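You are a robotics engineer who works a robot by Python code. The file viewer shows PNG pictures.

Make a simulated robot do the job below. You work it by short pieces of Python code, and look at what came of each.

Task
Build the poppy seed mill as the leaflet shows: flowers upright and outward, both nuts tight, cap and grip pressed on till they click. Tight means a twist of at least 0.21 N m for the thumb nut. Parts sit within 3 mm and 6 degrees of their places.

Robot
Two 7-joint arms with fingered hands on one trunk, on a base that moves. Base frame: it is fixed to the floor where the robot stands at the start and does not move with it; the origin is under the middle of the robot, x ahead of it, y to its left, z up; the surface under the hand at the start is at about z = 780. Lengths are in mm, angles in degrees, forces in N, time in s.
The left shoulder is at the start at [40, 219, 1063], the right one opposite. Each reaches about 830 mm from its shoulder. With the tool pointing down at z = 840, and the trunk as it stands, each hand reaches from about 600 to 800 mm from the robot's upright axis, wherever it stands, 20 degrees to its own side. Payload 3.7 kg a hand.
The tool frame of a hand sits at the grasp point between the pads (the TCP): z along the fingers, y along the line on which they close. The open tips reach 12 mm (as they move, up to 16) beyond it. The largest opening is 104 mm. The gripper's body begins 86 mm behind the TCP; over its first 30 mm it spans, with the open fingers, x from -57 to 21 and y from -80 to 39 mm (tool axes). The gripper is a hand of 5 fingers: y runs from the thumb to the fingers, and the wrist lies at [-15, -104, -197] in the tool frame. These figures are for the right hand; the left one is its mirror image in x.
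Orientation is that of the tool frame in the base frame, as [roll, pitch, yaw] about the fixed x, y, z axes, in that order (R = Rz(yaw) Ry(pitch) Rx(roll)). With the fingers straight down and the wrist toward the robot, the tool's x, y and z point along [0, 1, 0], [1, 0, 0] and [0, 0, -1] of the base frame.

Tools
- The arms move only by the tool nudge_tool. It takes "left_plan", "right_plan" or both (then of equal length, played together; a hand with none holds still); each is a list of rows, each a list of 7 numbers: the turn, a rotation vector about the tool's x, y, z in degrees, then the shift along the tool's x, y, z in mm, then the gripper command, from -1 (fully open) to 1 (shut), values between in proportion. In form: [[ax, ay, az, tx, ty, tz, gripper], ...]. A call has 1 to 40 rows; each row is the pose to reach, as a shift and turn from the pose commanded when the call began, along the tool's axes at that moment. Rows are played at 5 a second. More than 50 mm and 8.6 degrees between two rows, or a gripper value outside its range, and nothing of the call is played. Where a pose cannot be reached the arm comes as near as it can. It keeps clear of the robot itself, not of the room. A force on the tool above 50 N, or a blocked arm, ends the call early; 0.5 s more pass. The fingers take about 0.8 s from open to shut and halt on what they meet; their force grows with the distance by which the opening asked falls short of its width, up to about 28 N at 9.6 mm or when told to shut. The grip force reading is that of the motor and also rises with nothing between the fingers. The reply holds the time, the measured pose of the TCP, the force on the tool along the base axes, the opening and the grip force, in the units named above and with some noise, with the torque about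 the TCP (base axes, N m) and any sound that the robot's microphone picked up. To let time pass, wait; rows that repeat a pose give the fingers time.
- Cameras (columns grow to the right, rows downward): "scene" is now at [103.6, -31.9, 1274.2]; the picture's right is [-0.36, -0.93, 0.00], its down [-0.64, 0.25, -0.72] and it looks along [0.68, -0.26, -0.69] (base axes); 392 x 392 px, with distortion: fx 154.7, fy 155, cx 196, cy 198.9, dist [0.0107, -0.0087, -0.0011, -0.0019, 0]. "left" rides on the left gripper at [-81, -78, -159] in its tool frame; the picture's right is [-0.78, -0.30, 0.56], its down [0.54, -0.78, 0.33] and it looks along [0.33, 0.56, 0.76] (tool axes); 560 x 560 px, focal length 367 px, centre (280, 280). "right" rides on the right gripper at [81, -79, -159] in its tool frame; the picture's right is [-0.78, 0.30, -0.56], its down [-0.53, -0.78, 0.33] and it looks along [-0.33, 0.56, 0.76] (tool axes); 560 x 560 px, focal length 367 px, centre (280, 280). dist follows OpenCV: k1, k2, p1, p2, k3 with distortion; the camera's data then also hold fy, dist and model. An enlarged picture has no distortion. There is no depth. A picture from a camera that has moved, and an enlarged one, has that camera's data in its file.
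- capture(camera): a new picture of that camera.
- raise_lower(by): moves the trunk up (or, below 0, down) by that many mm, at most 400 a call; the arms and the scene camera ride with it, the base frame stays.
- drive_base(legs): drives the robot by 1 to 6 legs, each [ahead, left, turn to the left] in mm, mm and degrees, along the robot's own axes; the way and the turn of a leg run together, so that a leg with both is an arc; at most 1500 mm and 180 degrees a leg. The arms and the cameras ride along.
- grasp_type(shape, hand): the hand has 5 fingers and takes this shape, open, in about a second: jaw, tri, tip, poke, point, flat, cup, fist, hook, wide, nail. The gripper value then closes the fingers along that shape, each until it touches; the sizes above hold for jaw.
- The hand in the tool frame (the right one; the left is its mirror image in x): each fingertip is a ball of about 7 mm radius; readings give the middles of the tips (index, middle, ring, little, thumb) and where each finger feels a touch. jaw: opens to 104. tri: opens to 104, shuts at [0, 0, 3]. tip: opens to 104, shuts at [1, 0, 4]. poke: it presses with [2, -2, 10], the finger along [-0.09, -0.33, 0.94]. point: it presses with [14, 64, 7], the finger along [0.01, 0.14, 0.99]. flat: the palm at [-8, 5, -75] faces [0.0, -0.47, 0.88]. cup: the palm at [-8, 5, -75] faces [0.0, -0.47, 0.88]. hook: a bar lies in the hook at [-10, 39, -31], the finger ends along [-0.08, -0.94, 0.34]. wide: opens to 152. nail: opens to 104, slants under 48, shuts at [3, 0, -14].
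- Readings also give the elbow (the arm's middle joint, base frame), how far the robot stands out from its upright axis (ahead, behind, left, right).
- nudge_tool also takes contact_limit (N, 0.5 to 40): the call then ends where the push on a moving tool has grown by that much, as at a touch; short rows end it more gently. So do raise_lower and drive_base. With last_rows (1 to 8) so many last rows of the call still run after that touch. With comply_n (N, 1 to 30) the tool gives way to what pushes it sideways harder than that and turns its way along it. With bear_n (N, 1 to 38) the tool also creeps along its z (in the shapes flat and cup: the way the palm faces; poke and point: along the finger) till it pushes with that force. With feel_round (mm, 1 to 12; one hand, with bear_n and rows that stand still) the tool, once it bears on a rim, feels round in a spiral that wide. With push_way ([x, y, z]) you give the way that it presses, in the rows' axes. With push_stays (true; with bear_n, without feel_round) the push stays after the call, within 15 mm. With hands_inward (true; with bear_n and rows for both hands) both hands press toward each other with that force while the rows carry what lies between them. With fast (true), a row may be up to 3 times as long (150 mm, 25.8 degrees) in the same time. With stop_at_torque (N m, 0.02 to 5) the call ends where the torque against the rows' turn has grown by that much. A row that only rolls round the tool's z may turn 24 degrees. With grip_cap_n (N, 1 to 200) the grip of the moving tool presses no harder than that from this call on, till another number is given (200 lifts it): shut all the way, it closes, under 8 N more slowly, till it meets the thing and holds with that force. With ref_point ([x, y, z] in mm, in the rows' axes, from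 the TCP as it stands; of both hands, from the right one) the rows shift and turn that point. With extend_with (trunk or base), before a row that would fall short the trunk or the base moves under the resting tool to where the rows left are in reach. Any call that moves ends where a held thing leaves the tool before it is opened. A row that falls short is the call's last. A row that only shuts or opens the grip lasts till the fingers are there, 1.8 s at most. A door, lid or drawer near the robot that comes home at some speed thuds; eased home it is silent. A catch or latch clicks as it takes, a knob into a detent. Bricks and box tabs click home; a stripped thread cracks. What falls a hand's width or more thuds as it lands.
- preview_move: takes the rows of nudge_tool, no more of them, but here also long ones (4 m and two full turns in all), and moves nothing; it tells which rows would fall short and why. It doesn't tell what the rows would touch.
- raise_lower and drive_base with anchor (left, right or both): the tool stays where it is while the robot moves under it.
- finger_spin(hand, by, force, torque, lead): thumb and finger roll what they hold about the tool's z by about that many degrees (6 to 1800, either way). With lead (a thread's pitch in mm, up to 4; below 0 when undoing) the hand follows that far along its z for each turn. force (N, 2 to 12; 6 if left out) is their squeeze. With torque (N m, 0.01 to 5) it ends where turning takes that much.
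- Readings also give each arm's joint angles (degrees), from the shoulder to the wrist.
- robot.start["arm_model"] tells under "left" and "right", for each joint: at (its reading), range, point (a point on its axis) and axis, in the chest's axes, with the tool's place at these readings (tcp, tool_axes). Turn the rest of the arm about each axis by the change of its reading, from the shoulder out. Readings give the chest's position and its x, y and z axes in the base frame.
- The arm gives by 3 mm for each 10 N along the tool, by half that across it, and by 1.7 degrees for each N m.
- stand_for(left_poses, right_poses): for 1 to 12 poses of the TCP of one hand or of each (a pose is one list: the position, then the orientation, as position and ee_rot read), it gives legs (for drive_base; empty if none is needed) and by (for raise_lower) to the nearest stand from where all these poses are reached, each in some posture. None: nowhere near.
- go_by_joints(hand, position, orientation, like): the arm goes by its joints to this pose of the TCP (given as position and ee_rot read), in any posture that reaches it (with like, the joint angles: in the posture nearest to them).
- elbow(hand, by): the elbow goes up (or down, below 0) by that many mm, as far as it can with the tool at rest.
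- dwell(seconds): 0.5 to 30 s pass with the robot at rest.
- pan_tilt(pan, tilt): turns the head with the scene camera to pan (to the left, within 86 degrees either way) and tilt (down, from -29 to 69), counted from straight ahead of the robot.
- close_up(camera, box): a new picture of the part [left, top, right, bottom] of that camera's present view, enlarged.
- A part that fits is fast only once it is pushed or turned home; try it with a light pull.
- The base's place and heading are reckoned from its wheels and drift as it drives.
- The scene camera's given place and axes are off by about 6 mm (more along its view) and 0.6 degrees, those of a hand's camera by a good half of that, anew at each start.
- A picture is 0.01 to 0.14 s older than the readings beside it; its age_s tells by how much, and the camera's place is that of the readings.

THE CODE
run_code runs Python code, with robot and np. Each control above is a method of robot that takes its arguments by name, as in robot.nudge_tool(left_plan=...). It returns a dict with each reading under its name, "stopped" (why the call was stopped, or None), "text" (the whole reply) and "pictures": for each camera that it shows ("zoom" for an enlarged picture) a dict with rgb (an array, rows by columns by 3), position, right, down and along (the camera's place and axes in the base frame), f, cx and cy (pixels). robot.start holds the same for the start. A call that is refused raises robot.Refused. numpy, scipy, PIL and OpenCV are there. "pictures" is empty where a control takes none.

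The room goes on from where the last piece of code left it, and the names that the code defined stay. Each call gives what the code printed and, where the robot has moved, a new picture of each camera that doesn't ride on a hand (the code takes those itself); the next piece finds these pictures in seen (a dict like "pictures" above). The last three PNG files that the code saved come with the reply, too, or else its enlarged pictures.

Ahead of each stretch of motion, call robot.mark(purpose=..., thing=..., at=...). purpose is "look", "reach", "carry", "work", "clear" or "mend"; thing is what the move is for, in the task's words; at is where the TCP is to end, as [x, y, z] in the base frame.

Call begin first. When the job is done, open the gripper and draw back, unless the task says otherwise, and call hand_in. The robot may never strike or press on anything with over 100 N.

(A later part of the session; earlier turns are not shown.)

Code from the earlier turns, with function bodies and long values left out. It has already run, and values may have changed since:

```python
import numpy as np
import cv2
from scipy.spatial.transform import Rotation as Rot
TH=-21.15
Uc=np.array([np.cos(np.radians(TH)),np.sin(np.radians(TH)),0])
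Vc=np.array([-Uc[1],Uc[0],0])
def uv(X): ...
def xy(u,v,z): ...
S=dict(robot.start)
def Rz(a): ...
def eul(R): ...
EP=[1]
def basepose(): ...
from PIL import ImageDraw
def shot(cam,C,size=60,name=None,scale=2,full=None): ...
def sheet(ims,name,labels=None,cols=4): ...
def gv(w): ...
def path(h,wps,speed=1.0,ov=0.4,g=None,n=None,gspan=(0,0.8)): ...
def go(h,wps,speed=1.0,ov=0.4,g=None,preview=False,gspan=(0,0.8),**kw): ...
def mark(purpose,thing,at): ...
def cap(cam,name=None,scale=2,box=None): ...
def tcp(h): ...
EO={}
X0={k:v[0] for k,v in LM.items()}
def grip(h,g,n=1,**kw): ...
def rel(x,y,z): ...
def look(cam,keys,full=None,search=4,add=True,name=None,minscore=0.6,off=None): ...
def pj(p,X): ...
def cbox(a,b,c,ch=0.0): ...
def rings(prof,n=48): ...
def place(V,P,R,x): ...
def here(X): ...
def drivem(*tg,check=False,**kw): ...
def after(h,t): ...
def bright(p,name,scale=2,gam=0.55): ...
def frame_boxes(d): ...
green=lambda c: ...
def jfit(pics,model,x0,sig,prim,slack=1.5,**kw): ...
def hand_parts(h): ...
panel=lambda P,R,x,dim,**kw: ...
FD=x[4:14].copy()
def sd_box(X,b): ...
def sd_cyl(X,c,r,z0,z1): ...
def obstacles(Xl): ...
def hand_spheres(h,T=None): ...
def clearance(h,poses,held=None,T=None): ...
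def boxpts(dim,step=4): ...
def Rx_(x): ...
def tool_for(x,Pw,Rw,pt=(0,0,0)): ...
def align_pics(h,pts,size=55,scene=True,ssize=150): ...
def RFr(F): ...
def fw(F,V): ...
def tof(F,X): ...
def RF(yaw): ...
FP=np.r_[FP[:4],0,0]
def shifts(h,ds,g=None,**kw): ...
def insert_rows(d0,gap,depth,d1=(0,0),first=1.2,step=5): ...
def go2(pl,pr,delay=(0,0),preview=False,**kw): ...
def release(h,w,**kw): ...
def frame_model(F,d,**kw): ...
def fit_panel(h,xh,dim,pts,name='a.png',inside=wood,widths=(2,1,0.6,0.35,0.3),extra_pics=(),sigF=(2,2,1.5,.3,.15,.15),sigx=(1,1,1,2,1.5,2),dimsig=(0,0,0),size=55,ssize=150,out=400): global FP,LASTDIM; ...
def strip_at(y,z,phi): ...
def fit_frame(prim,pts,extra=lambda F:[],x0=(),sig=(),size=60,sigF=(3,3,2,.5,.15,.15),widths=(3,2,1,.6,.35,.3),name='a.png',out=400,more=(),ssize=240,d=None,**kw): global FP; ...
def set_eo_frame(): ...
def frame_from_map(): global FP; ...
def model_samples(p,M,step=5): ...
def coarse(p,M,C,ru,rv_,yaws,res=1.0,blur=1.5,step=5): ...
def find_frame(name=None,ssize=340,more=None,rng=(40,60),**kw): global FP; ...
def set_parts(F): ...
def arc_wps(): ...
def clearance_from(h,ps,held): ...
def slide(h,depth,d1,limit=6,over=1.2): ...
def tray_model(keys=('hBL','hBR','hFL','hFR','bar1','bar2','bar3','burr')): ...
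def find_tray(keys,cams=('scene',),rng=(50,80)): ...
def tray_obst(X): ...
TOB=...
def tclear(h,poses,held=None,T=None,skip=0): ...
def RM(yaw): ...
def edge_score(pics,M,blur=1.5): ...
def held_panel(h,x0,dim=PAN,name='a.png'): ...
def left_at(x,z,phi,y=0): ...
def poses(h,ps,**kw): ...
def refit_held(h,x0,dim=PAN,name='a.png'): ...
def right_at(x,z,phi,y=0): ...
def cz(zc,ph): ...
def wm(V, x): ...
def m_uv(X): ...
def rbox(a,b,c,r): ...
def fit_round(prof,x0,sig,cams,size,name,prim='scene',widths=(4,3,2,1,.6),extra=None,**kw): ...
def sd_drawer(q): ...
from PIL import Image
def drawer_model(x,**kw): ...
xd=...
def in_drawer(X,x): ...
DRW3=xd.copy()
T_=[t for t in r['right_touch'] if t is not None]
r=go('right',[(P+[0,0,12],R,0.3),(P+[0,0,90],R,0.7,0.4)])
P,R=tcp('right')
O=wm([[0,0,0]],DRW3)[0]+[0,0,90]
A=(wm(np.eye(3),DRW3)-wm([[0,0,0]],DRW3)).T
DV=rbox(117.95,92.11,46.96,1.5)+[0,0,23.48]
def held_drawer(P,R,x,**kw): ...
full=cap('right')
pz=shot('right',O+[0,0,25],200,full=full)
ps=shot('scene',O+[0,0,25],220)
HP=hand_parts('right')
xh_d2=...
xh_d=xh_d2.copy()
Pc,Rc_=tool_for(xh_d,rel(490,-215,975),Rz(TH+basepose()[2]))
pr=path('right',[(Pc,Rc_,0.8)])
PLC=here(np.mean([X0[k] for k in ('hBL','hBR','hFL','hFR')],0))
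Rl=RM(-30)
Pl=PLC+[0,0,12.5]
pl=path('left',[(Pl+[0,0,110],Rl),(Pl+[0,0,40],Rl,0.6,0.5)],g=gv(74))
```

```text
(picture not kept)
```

```python
mark('reach','top plate',Pl)
r=go2(pl,pr,delay=(2,0))
print(S['left_fingertips'])
full=cap('left'); bright(full,'b.png',1.3)
o=look('left',['hBL','hBR','hFL','hFR'],full=full,search=5,add=False,name='a.png',minscore=0.4)
```

```text
left t=212.2 uvz=[598.07 566.09 846.09] yaw=-27.0 zaxis=[  0.3   0.2 -57.3] F=[ 0.67 -0.06  0.2 ] M=[0.03, 0.033, 0.0] w=73.3 gf=0.1 stop=None
right t=212.2 uvz=[ 488.34  267.6  1016.78] yaw=90.3 zaxis=[ 35.6   0.5 -44.9] F=[ 0.74 -0.25 -0.9 ] M=[0.006, 0.013, 0.0] w=90.1 gf=14.0 stop=None
  | right_touch: [[10.9, 46.1, -15.0], [-8.2, 46.8, 4.7], -, -, [1.5, -47.4, -7.5]]
  | left joints allow a turn about the tool's z of: [80.0, -120.0]
  | right joints allow a turn about the tool's z of: [120.0, -160.0]
[[-8.9, 43.9, 3.8], [9.1, 43.8, 4.0], [25.3, -7.0, -55.9], [36.2, -8.3, -61.7], [0.3, -44.3, 3.1]]
hBL left d [3.27 3.55 0.  ] 4.64 0.26
hBR left d [ 0.81 -0.76  0.  ] 4.97 0.94
hFL left d [ 0.61 -0.57  0.  ] 4.92 0.71
hFR left d [ 0.41 -0.54  0.  ] 4.65 0.67
at 212 s; pictures: scene, b.png, a.png
```

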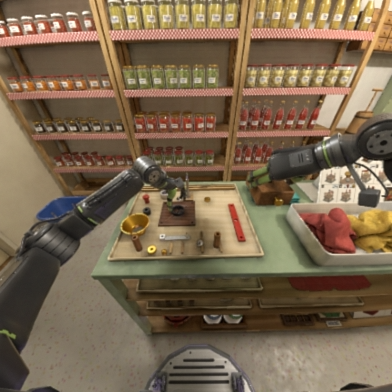

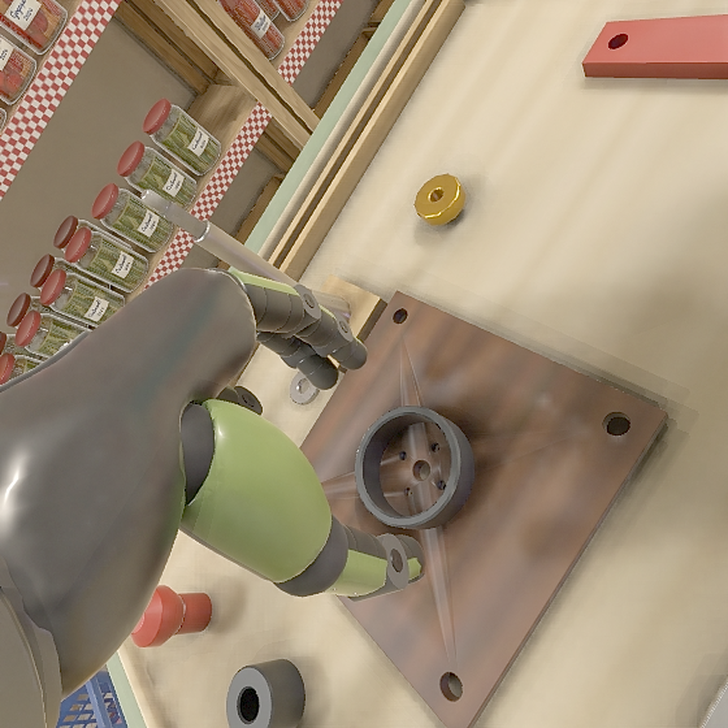

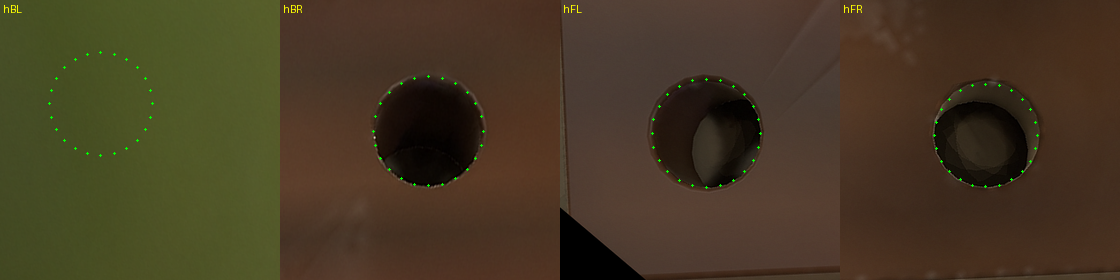

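```python
full=cap('left'); P,R=tcp('left')
pa=shot('left',PLC+[0,0,8],75,full=full); pb=shot('left',PLC,230,full=full); pc=shot('scene',PLC,200)
bright(pa,'b.png',1.5,0.45)
HP=hand_parts('left')
def plate_parts(T,d):
    W,Tk,Ro,Ri,H,rh=d; out=[dict(V=T(cbox(W,W,Tk,0.8)+[0,0,-Tk/2]))]
    out+=[dict(V=T(rings([(Ro,0),(Ro,H-0.7),(Ro-0.7,H)])),occ=True,depth=10,group=5),dict(V=T(rings([(Ri,H)])),kind='loop',group=5)]
    out+=[dict(V=T(rings([(rh,0)],24)+[sx*63.2,sy*63.2,0]),kind='loop') for sx in (1,-1) for sy in (1,-1)]
    return out
x0=np.r_[m_uv(PLC),-0.3,143,8.4,27.5,24,17.5,4.8]
xp=jfit([pa,pb,pc],lambda x:plate_parts(lambda V:wm(V,x[:4]),x[4:])+HP,x0,np.array([2,2,1.5,1,2,1,1,1,2,.3]),'left',name='a.png',widths=(2,1.2,.8,.5),size=460)
```

```text
fit n=679 med=0.43 x [636.46 528.77 792.62  -0.35 142.73   7.34  28.18  23.62  15.92   4.8 ] off [array([-0.85,  0.69,  0.06])] 
   sd [0.09 0.03 0.18 0.05 0.35 0.25 0.03 0.02 0.07 0.05]
at 212 s; pictures: b.png, a.png
```

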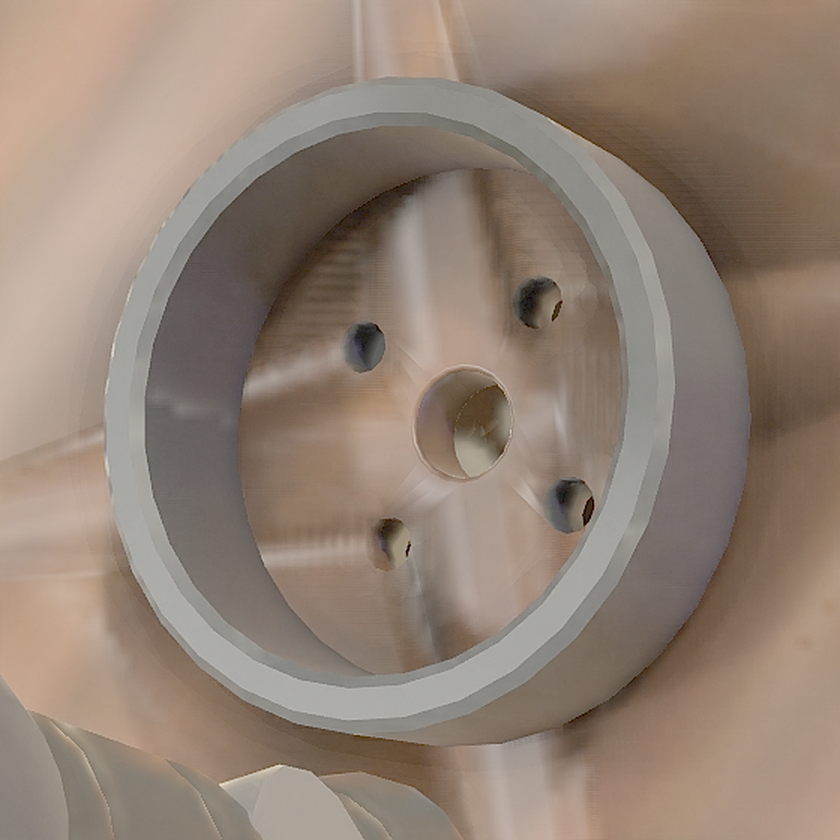

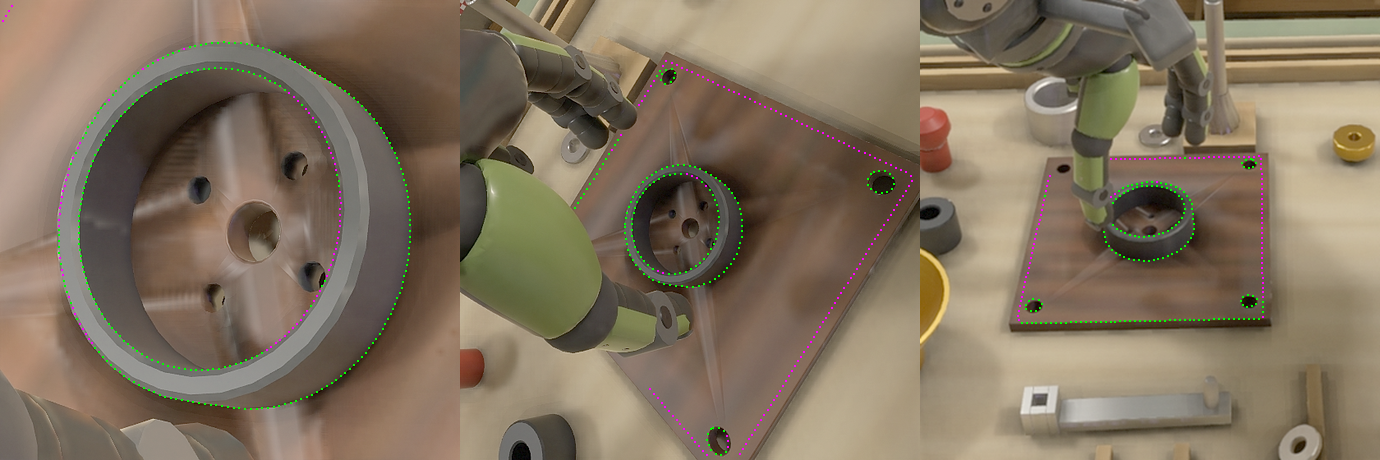

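```python
x0=xp.copy(); x0[4]=151; x0[5]=8.5
xp=jfit([pa,pb,pc],lambda x:plate_parts(lambda V:wm(V,x[:4]),x[4:10])+[dict(V=wm(rings([(x[10],0)],24),x[:4]),kind='loop')]+HP,np.r_[x0,5.2],np.array([2,2,1.5,1,2,1,1,1,2,.3,.5]),'left',name='a.png',widths=(3,2,1.2,.8,.5),size=460)
```

```text
fit n=897 med=0.48 x [636.28 528.73 792.68  -0.31 152.46   9.34  28.09  23.58  16.19   4.89   5.2 ] off [array([ 0.68,  0.88, -1.49])] 
   sd [0.08 0.02 0.15 0.03 0.11 0.15 0.02 0.02 0.06 0.05 0.5 ]
at 212 s; pictures: a.png
```

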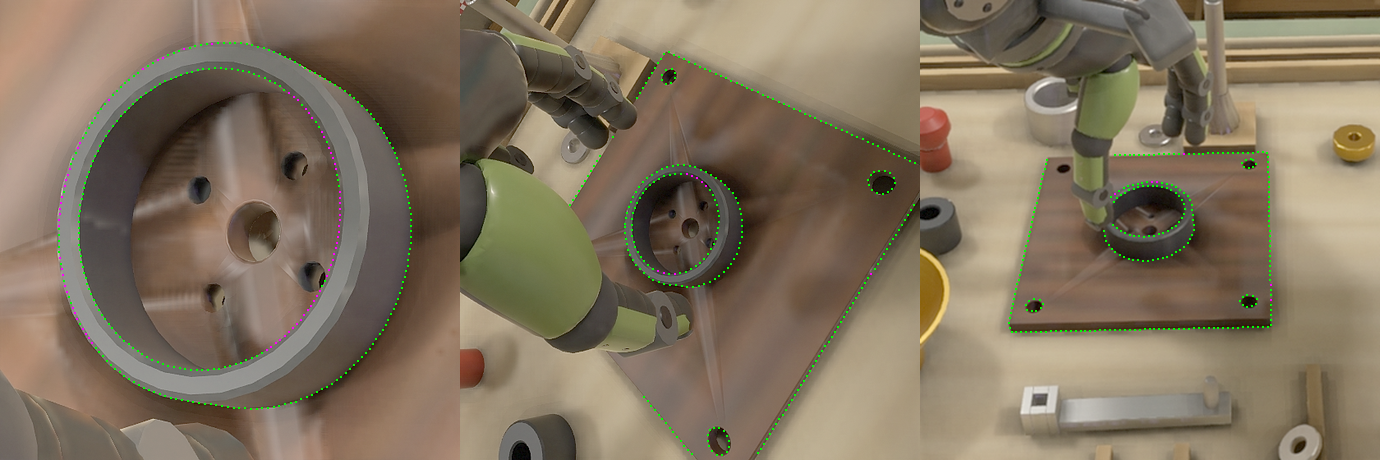

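```python
PD=xp[4:10].copy(); PLX=xp[:4].copy()
P,R=tcp('left'); Pl=wm([[0,0,12.7]],PLX)[0]
r=go('left',[(Pl,Rl,0.5)],contact_limit=5)
print(uv(tcp('left')[0]-Pl))
r=grip('left',1,grip_cap_n=18)
P,R=tcp('left'); print(uv(P-Pl))
full=cap('left'); bright(full,'b.png',1.3)
```

```text
left t=214.2 uvz=[597.52 568.47 805.56] yaw=-26.9 zaxis=[ -0.4   0.2 -57.3] F=[ 0.36  0.46 -0.1 ] M=[0.013, -0.006, 0.02] w=73.3 gf=0.0 stop=None
  | left_touch: [-, [12.3, 44.0, 11.8], -, -, -]
  | right_touch: [[10.8, 46.4, -14.8], [-7.3, 47.3, 4.5], -, -, [0.6, -47.1, -7.5]]
  | left joints allow a turn about the tool's z of: [70.0, -120.0]
[-1.01  2.05  0.18]
left t=215.6 uvz=[597.52 568.39 805.34] yaw=-26.9 zaxis=[ -0.4   0.2 -57.3] F=[-0.49 -0.4   1.2 ] M=[0.021, 0.029, -0.03] w=49.8 gf=18.5 stop=None
  | left_mean force: [0.29, -0.15, 0.17]
  | left_touch: [[-7.6, 24.9, 3.2], [6.8, 25.1, 3.9], -, -, [-0.6, -29.6, 3.4]]
  | right_mean force: [-0.07, 0.04, -0.91]
  | right_touch: [[10.7, 46.1, -14.9], [-8.2, 47.5, 4.5], -, -, [1.1, -47.7, -7.0]]
  | left joints allow a turn about the tool's z of: [70.0, -120.0]
  tips [[-9.3, 31.3, 3.9], [8.7, 30.1, 4.7], [25.3, -7.0, -55.9], [36.2, -8.3, -61.7], [-0.9, -34.8, 3.7]]
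[-1.01  1.97 -0.04]
at 216 s; pictures: scene, b.png
```

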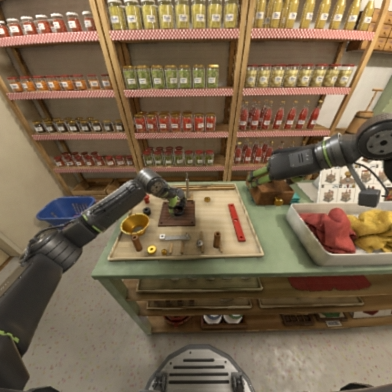

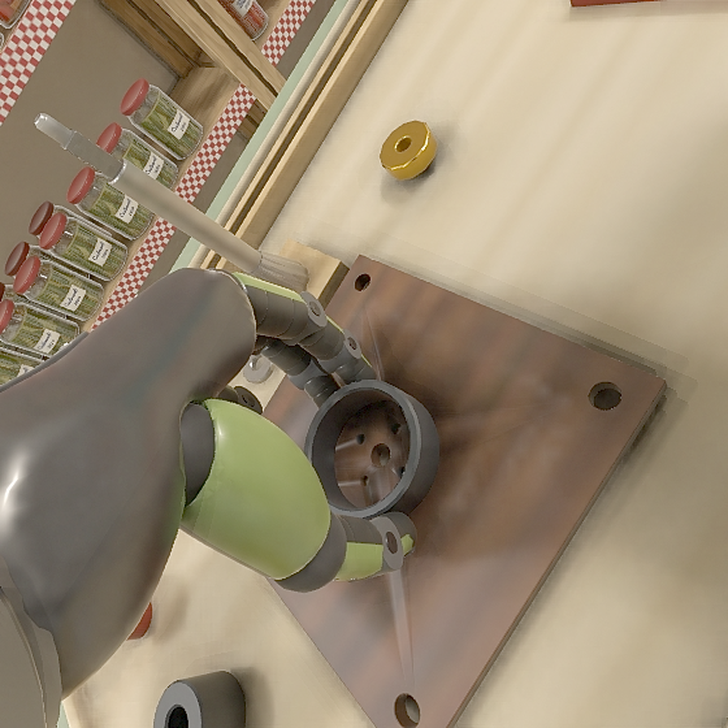

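```python
P,R=tcp('left')
O=wm([[0,0,0]],PLX)[0]; A=(wm(np.eye(3),PLX)-O).T
xh_p=np.r_[R.T@(O-P),np.degrees(Rot.from_matrix(R.T@A).as_rotvec())]; print(xh_p)
Pcl=rel(500,235,1055)
mark('carry','top plate',Pcl)
wpl=[(P+[0,0,15],R,0.35),(P+[0,0,150]-25*Uc,R,0.8,0.5),(Pcl,R,0.8,0.6)]
PLV=np.r_[boxpts((152.5,152.5,9.3),8)+[0,0,-4.65]]
TOB.pop('ring',None); TOB.pop('plate',None)
tclear('left',path('left',wpl),held=place(PLV,np.zeros(3),np.eye(3),xh_p),skip=1)
r=go('left',wpl)
full=cap('left'); bright(full,'b.png',1.3)
p=shot('scene',here(xy(620,480,785)),620,'a.png',2.6)
```

```text
[ -1.3    1.89  12.64 155.21  90.41  -0.32]
clearance {('hand', 'floor'): (21.8, 2), ('part', 'shaft'): (23.2, 2), ('part', 'floor'): (12.2, 2), ('part', 'hopper'): (28.4, 4)}
left t=219.2 uvz=[ 490.05  719.68 1051.92] yaw=-26.9 zaxis=[ -0.4   0.1 -57.3] F=[-0.19 -0.61 -2.7 ] M=[0.037, 0.014, 0.0] w=44.3 gf=18.2 stop=None
  | left_touch: [[-8.6, 25.8, 3.9], [7.0, 25.2, 3.6], -, -, [-1.8, -28.3, 3.1]]
  | right_touch: [[10.7, 45.9, -14.2], [-8.1, 47.1, 4.1], -, -, [0.8, -46.1, -6.9]]
  | left joints allow a turn about the tool's z of: [90.0, -150.0]
at 219 s; pictures: scene, b.png, a.png
```

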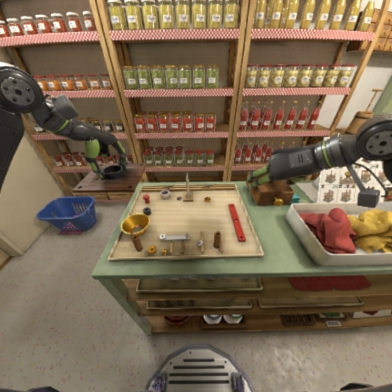

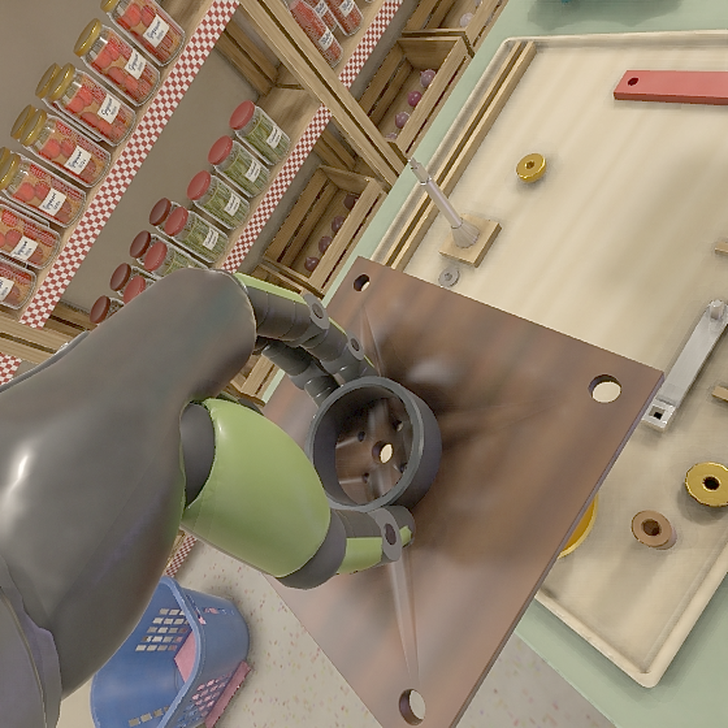

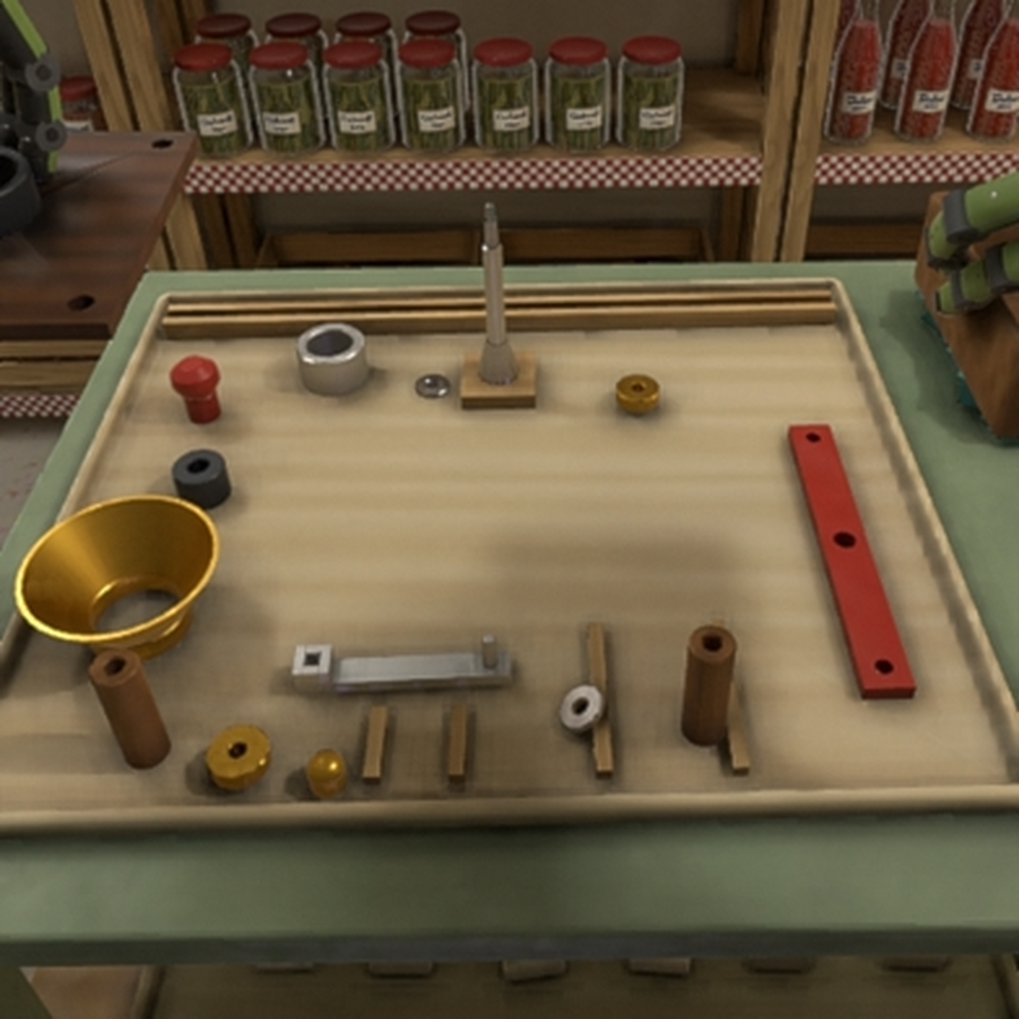

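```python
TREF=shot('scene',here(xy(620,480,785)),620); TREF_EO=EO[EP[0]].copy()
fl=cap('left'); fs=cap('scene'); fr=cap('right')
PARTS=dict(sp2=(455,672,815),nut2=(455,625,790),cap=(442,580,792),crank=(505,545,792),wash2=(475,445,790),sp1=(463,381,815),nut1=(724,395,790),shaft=(742,491,860),wash1=(740,533,786),burr=(756,601,800),grip=(725,700,805),collar=(645,672,795),hopper=(545,680,805))
ims=[];labs=[]
for k,c in PARTS.items():
    p=shot('scene',here(xy(*c)),150 if k in('shaft','crank','hopper') else 80,full=fs)
    ims.append(Image.fromarray((255*(p['rgb']/255)**0.7).astype(np.uint8)).resize((300,300),Image.LANCZOS)); labs.append(k)
sheet(ims,'a.png',labs,5)
ims=[];labs=[]
for k in ('sp2','nut2','crank','nut1','shaft','wash1'):
    p=shot('left',here(xy(*PARTS[k])),170 if k in('shaft','crank','hopper') else 80,full=fl)
    if p is not None: ims.append(Image.fromarray((255*(p['rgb']/255)**0.7).astype(np.uint8)).resize((450,450),Image.LANCZOS)); labs.append(k)
sheet(ims,'b.png',labs,3)
```

```text
at 219 s; pictures: a.png, b.png
```

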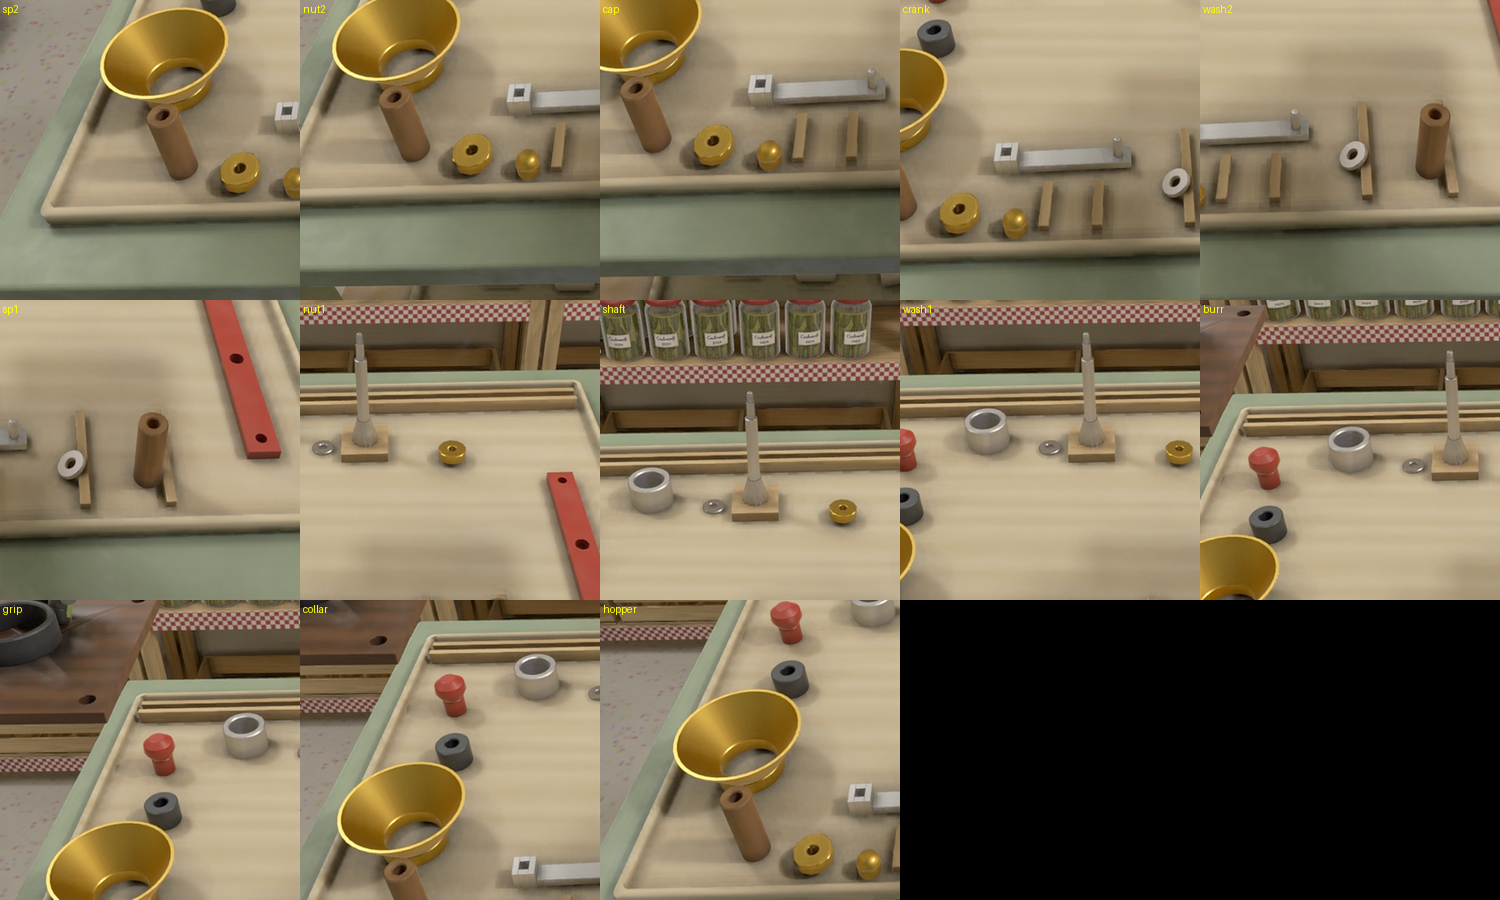

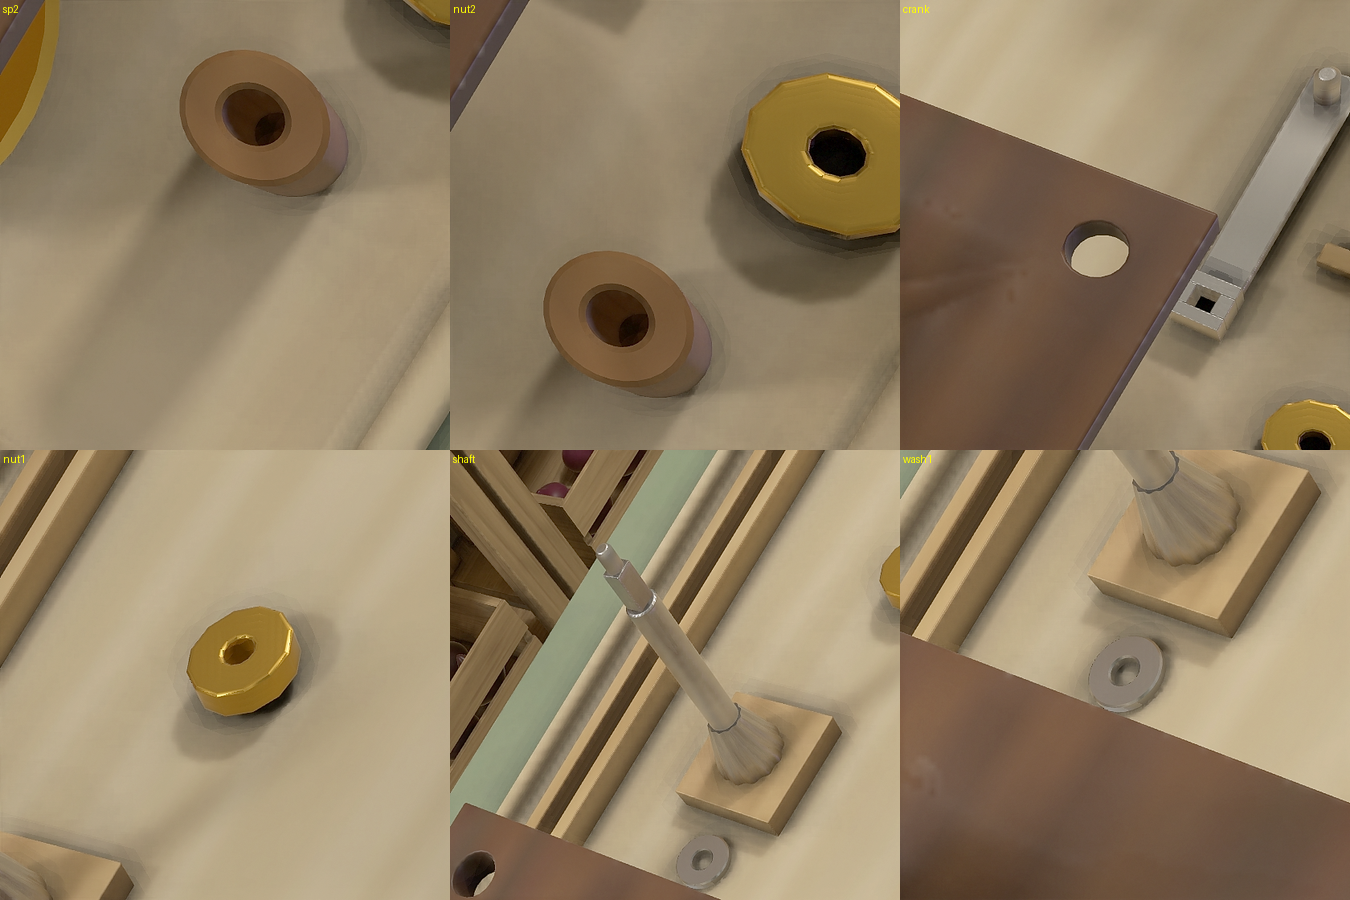

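```python
def top_rect(p,z=788.5,u0=400,u1=850,v0=220,v1=760,res=1.0):
    us=np.arange(u1,u0,-res); vs=np.arange(v1,v0,-res); U_,V_=np.meshgrid(us,vs,indexing='ij')
    X=U_[...,None]*Uc+V_[...,None]*Vc+[0,0,z]; e=EO[p['ep']]; X=(X.reshape(-1,3)-[e[0],e[1],0])@Rot.from_rotvec([0,0,e[2]]).as_matrix()
    q=(pj(p,X)-0.5).reshape(U_.shape+(2,)).astype(np.float32)
    return cv2.remap(np.asarray(p['rgb']).astype(np.uint8),q[...,0],q[...,1],cv2.INTER_CUBIC)
TR0=top_rect(TREF)
im=Image.fromarray(TR0).resize((1080,900),Image.LANCZOS); d=ImageDraw.Draw(im)
for v in range(250,760,50): d.line([(760-v)*2,0,(760-v)*2,900],fill=(0,255,255)); d.text(((760-v)*2+2,2),str(v))
for u in range(450,850,50): d.line([0,(850-u)*2,1080,(850-u)*2],fill=(0,255,255)); d.text((2,(850-u)*2+2),str(u))
im.save('a.png')
tg=(28,-625,0)
mark('carry','drawer',after('right',tg))
r=drivem(tg)
find_frame('b.png',more=set_parts)
print(FP, S['left_touch'],S['right_touch'])
```

```text
legs [[3.5, -1082.9, 0.8]] umax 32
-> [   8.75 -631.75   -1.68] t 225.2 stopped None
  | left_touch: [[-8.5, 25.8, 3.9], [7.0, 24.9, 3.7], -, -, [0.4, -28.2, 3.0]]
  | right_touch: [[10.3, 46.1, -15.0], [-9.4, 46.8, 3.8], -, -, [0.4, -45.6, -5.2]]
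coarse [ 0.82  0.   -8.   -1.  ]
coarse [ 0.89 -0.5  -0.5   0.75]
fit n=585 med=0.35 x [ 701.99 -619.16  794.66    2.82    0.02    0.  ] off [] 
   sd [0.3  0.04 0.21 0.04 0.03 0.05]
base on map [   9.15 -625.62   -1.47]
[ 701.99 -619.16  794.66    2.82    0.02    0.  ] [[-8.5, 25.8, 3.9], [7.0, 24.9, 3.7], None, None, [0.4, -28.2, 3.0]] [[10.3, 46.1, -15.0], [-9.4, 46.8, 3.8], None, None, [0.4, -45.6, -5.2]]
at 225 s; pictures: scene, a.png, b.png
```

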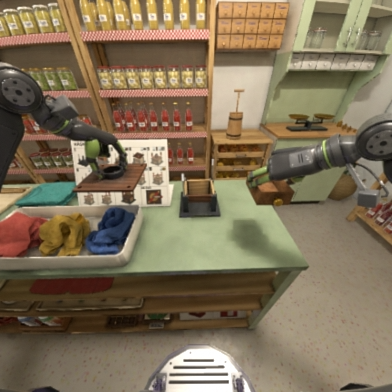

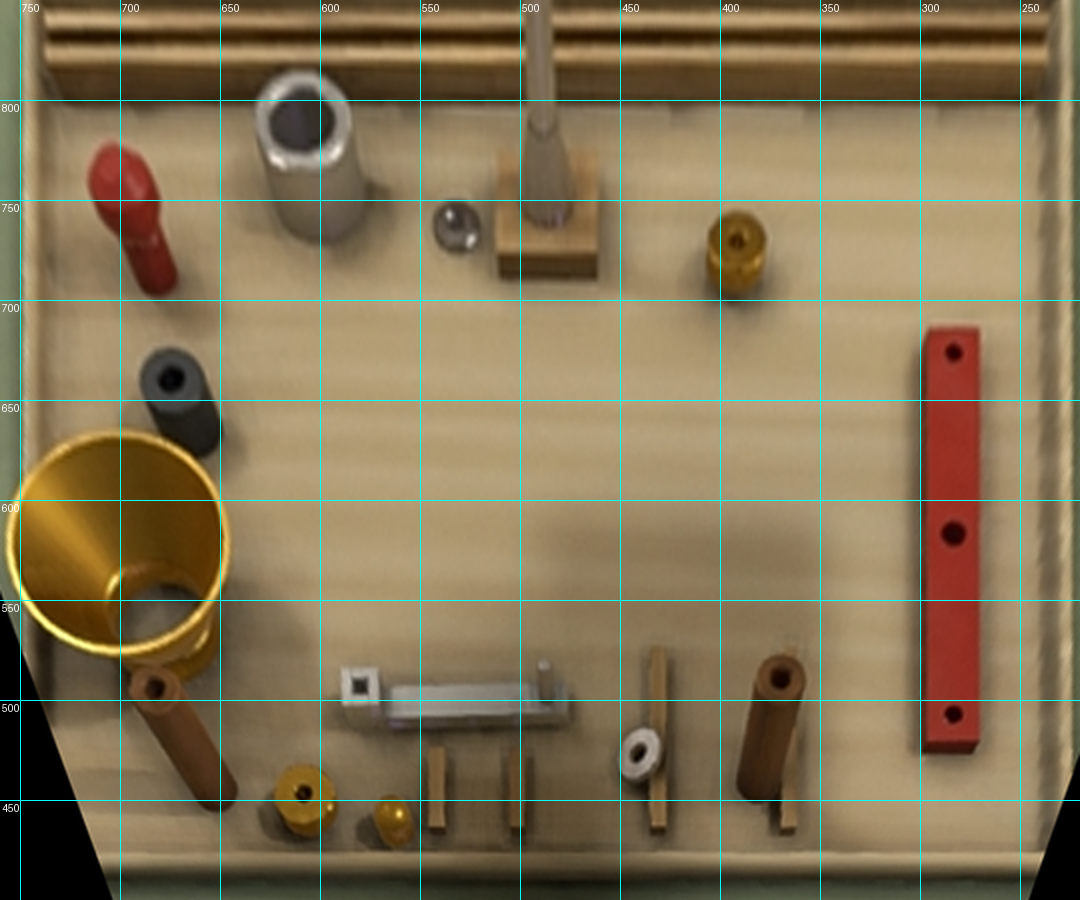

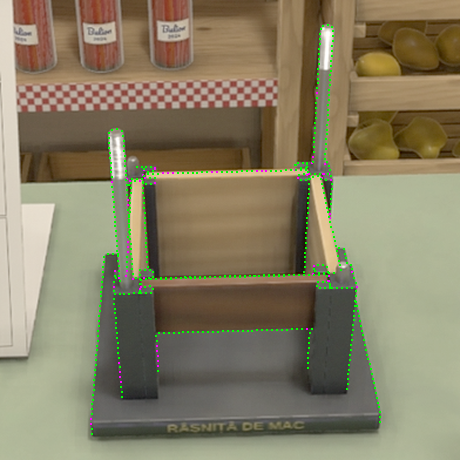

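```python
def refit_drawer(x0,name='a.png',sig=(2,2,2,2,2,2)):
    P,R=tcp('right'); C=place(np.array([[0,0,25.]]),P,R,x0)[0]; full=cap('right'); HP=hand_parts('right')
    return jfit([shot('right',C,200,full=full),shot('scene',C,220)],lambda x:[held_drawer(P,R,x)]+HP,x0,np.array(sig,float),'right',name=name,widths=(3,2,1,.6),size=560)
xh_d=refit_drawer(xh_d)
Rd=RFr(FP)@Rot.from_rotvec([0,np.radians(1.0),0]).as_matrix()
Ph,Rh=tool_for(xh_d,fw(FP,[-80,0,8]),Rd,(59,0,0))
print(tof(FP,Ph),eul(Rh))
wp=[(Ph+[0,0,45]-30*RFr(FP)[:,0],Rh,0.9),(Ph,Rh,0.6,0.5)]
go('right',wp,preview=True)
DP=place(boxpts((118,92,47),8)+[0,0,23.5],np.zeros(3),np.eye(3),xh_d)
clearance('right',path('right',wp),held=DP)
```

```text
fit n=194 med=0.43 x [  19.52    1.65   36.53   -3.08 -139.64    1.06] off [array([-1.37, -2.9 , -1.43])] 
   sd [0.08 0.06 0.15 0.07 0.11 0.14]
[[-147.11   -1.3    49.66]] [179.96  39.33 159.14]
12 every row is in reach
right fingertips at the last pose, as now bent (base frame): [[306.0, -736.0, 836.0], [318.0, -743.0, 848.0], [269.0, -785.0, 911.0], [274.0, -788.0, 923.0], [275.0, -836.0, 843.0]]
clearance {('part', 'posts'): (8.7, 12), ('part', 'strip'): (15.2, 12), ('part', 'rodFL'): (19.5, 12), ('part', 'base'): (8.0, 12), ('part', 'leftp'): (26.1, 12), ('part', 'rightp'): (26.1, 12)}
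at 225 s; pictures: scene, a.png
```

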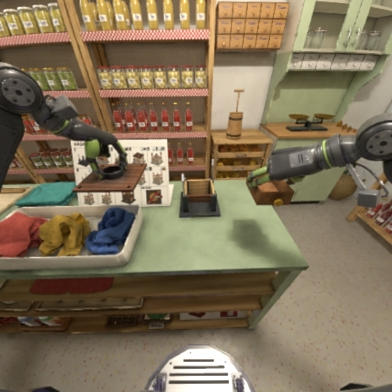

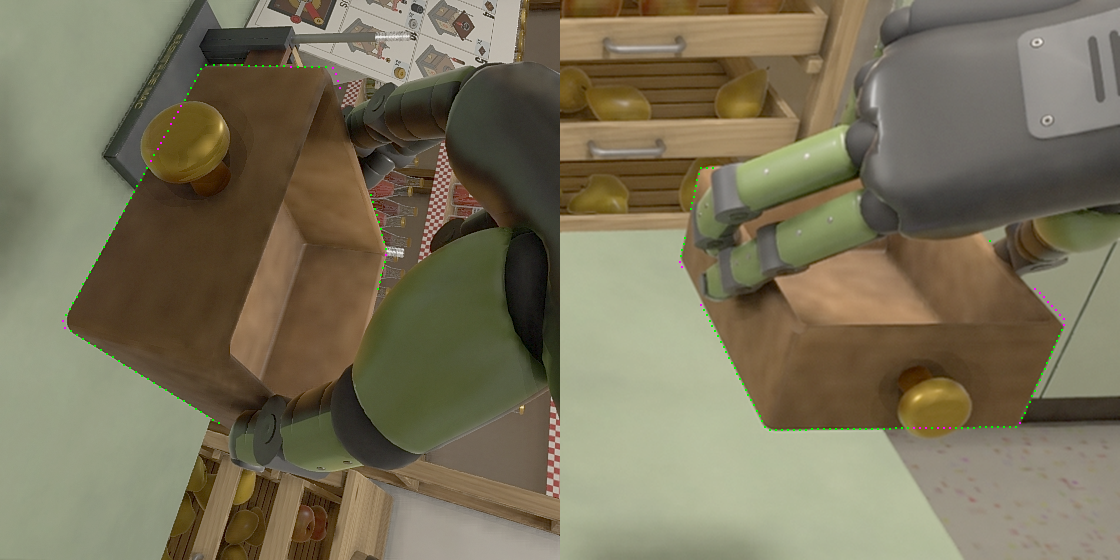

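```python
mark('carry','drawer',Ph)
r=go('right',wp)
def fit_drawer_frame(name='a.png',widths=(3,2,1,.6,.4)):
    global FP,xh_d
    P,R=tcp('right'); C=place(np.array([[0,0,25.]]),P,R,xh_d)[0]; full=cap('right'); HP=hand_parts('right')
    pics=[p for p in (shot('right',C+20*Uc,260,full=full),shot('right',fw(FP,[-70,-55,30]),100,full=full),shot('scene',fw(FP,[-70,0,60]),300)) if p is not None]
    x=jfit(pics,lambda x:frame_model(x[:6],FD)+set_parts(x[:6])+[held_drawer(P,R,x[6:12])]+HP,np.r_[FP[:4],0,0,xh_d],np.r_[3,3,2,.5,.15,.15,1.5,1.5,1.5,1.5,1.5,1.5],'right',name=name,widths=widths,size=480)
    FP=x[:6].copy(); xh_d=x[6:12].copy()
    print(tof(FP,place(np.array([[59,46,0],[59,-46,0],[-59,46,0],[-59,-46,0]]),P,R,xh_d)))
fit_drawer_frame()
```

```text
right t=228.7 uvz=[ 554.7  -629.17  846.26] yaw=90.2 zaxis=[ 36.3   0.2 -44.3] F=[ 0.81 -0.44 -1.1 ] M=[-0.001, -0.054, 0.01] w=89.0 gf=13.6 stop=None
  | left_touch: [[-8.3, 26.5, 3.8], [7.2, 24.9, 4.8], -, -, [-1.4, -28.7, 3.4]]
  | right_touch: [[10.6, 47.8, -14.6], [-8.9, 48.3, 4.0], -, -, [1.2, -46.2, -5.0]]
  | right joints allow a turn about the tool's z of: [120.0, -200.0]
fit n=650 med=0.34 x [ 704.63 -616.52  796.68    2.81    0.03   -0.05   18.91    2.07   37.95   -3.1  -141.      0.26] off [array([-2.14, -2.44, -2.13])] 
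   sd [0.25 0.05 0.17 0.03 0.03 0.07 0.09 0.04 0.13 0.07 0.12 0.16]
[[ -81.67   42.03    8.21]
 [ -82.13  -49.96    9.22]
 [-199.66   42.62    7.52]
 [-200.13  -49.37    8.53]]
at 229 s; pictures: scene, a.png
```

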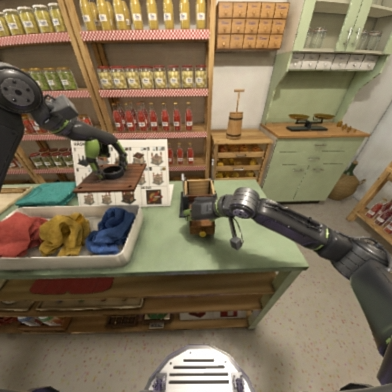

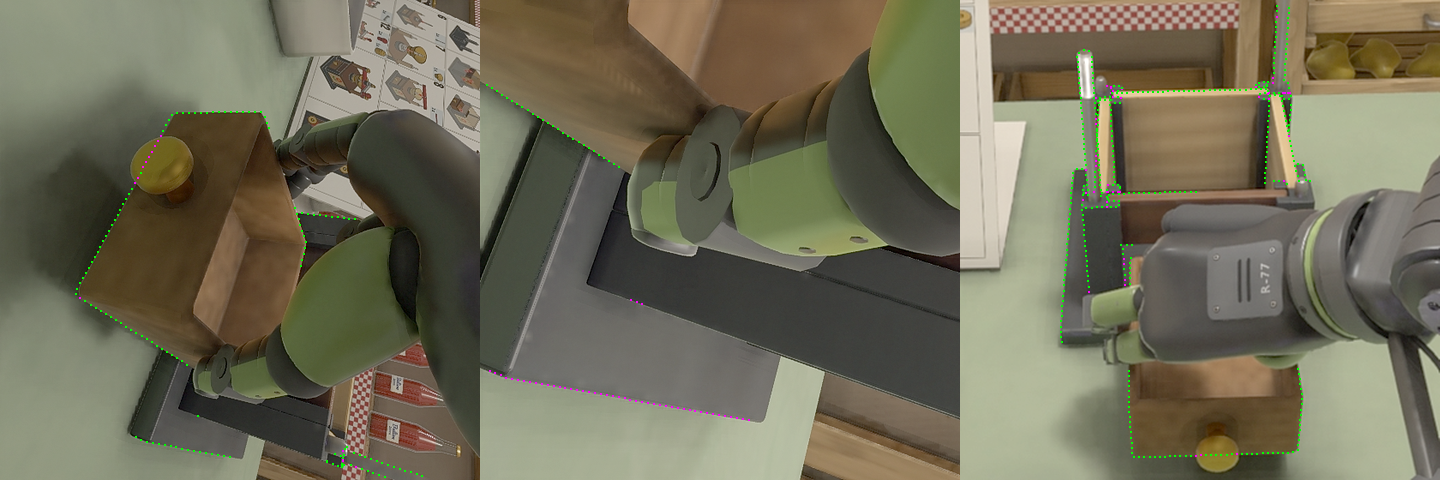

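```python
P,R=tcp('right')
pl_=shot('left',fw(FP,[-80,20,40]),240); ps=shot('scene',fw(FP,[-100,0,40]),200)
print(pl_ is not None)
bright(ps,'b.png',2.4,0.5)
if pl_ is not None: bright(pl_,'c.png',1.6,0.5)
```

```text
True
at 229 s; pictures: b.png, c.png
```

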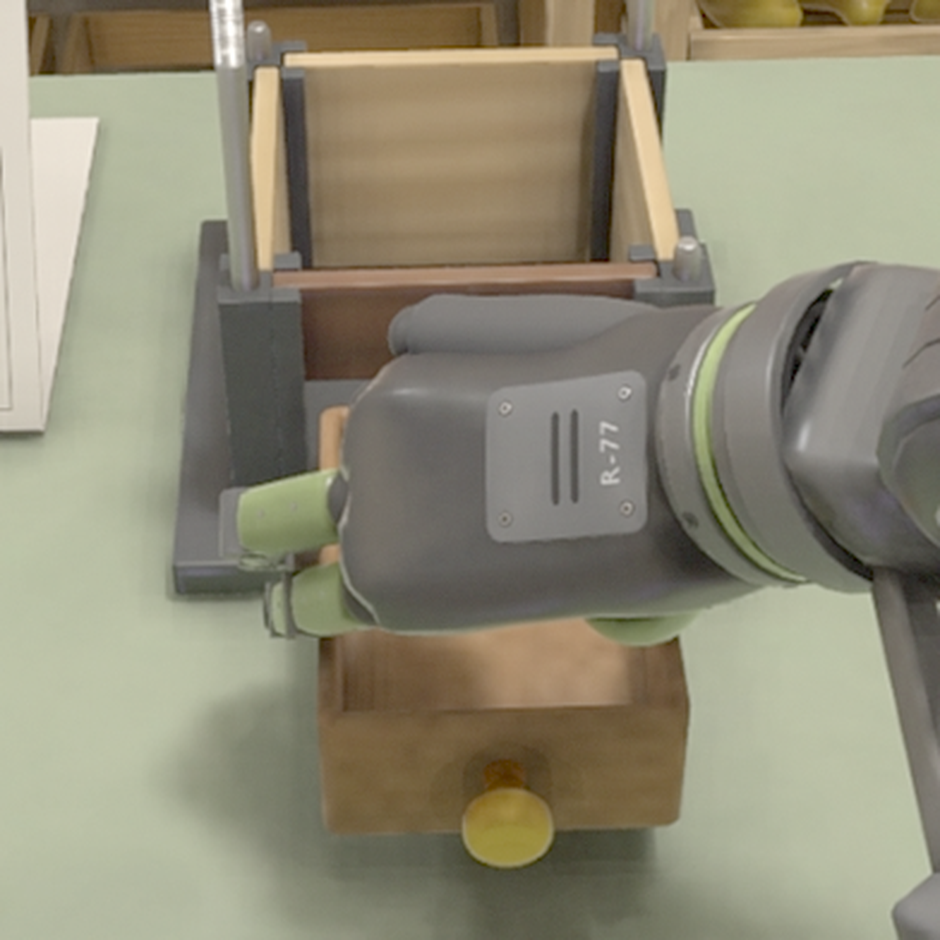

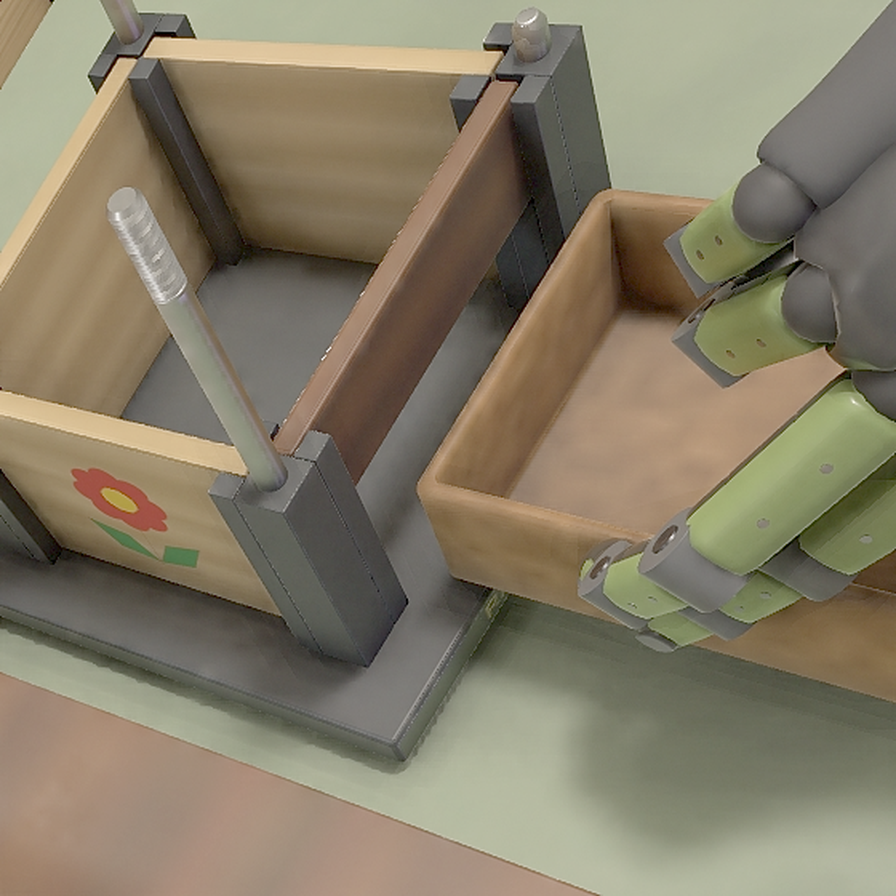

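```python
def fit_drawer_frame(name='a.png',widths=(3,2,1,.6,.4)):
    global FP,xh_d
    P,R=tcp('right'); C=place(np.array([[0,0,25.]]),P,R,xh_d)[0]; full=cap('right'); HP=hand_parts('right')
    pics=[p for p in (shot('right',C+20*Uc,260,full=full),shot('left',fw(FP,[-80,10,40]),240),shot('scene',fw(FP,[-80,0,50]),220)) if p is not None]
    x=jfit(pics,lambda x:frame_model(x[:6],FD)+set_parts(x[:6])+[held_drawer(P,R,x[6:12])]+HP,np.r_[FP[:4],0,0,xh_d],np.r_[3,3,2,.5,.15,.15,1.5,1.5,1.5,1.5,1.5,1.5],'right',slack=3,name=name,widths=widths,size=520)
    FP=x[:6].copy(); xh_d=x[6:12].copy()
    print(tof(FP,place(np.array([[59,46,0],[59,-46,0],[-59,46,0],[-59,-46,0]]),P,R,xh_d)))
fit_drawer_frame(widths=(5,4,3,2,1,.6,.4))
```

```text
fit n=1110 med=0.37 x [ 704.37 -616.52  797.04    2.63    0.12   -0.04   18.82    2.07   38.03   -2.97 -141.07    0.21] off [array([-1.82, -2.12, -3.1 ]), array([-2.2 , -2.7 , -2.53])] 
   sd [0.13 0.07 0.15 0.02 0.02 0.03 0.07 0.07 0.13 0.07 0.09 0.13]
[[ -81.31   41.52    7.83]
 [ -81.66  -50.47    8.99]
 [-199.31   41.96    6.99]
 [-199.66  -50.03    8.15]]
at 229 s; pictures: a.png
```

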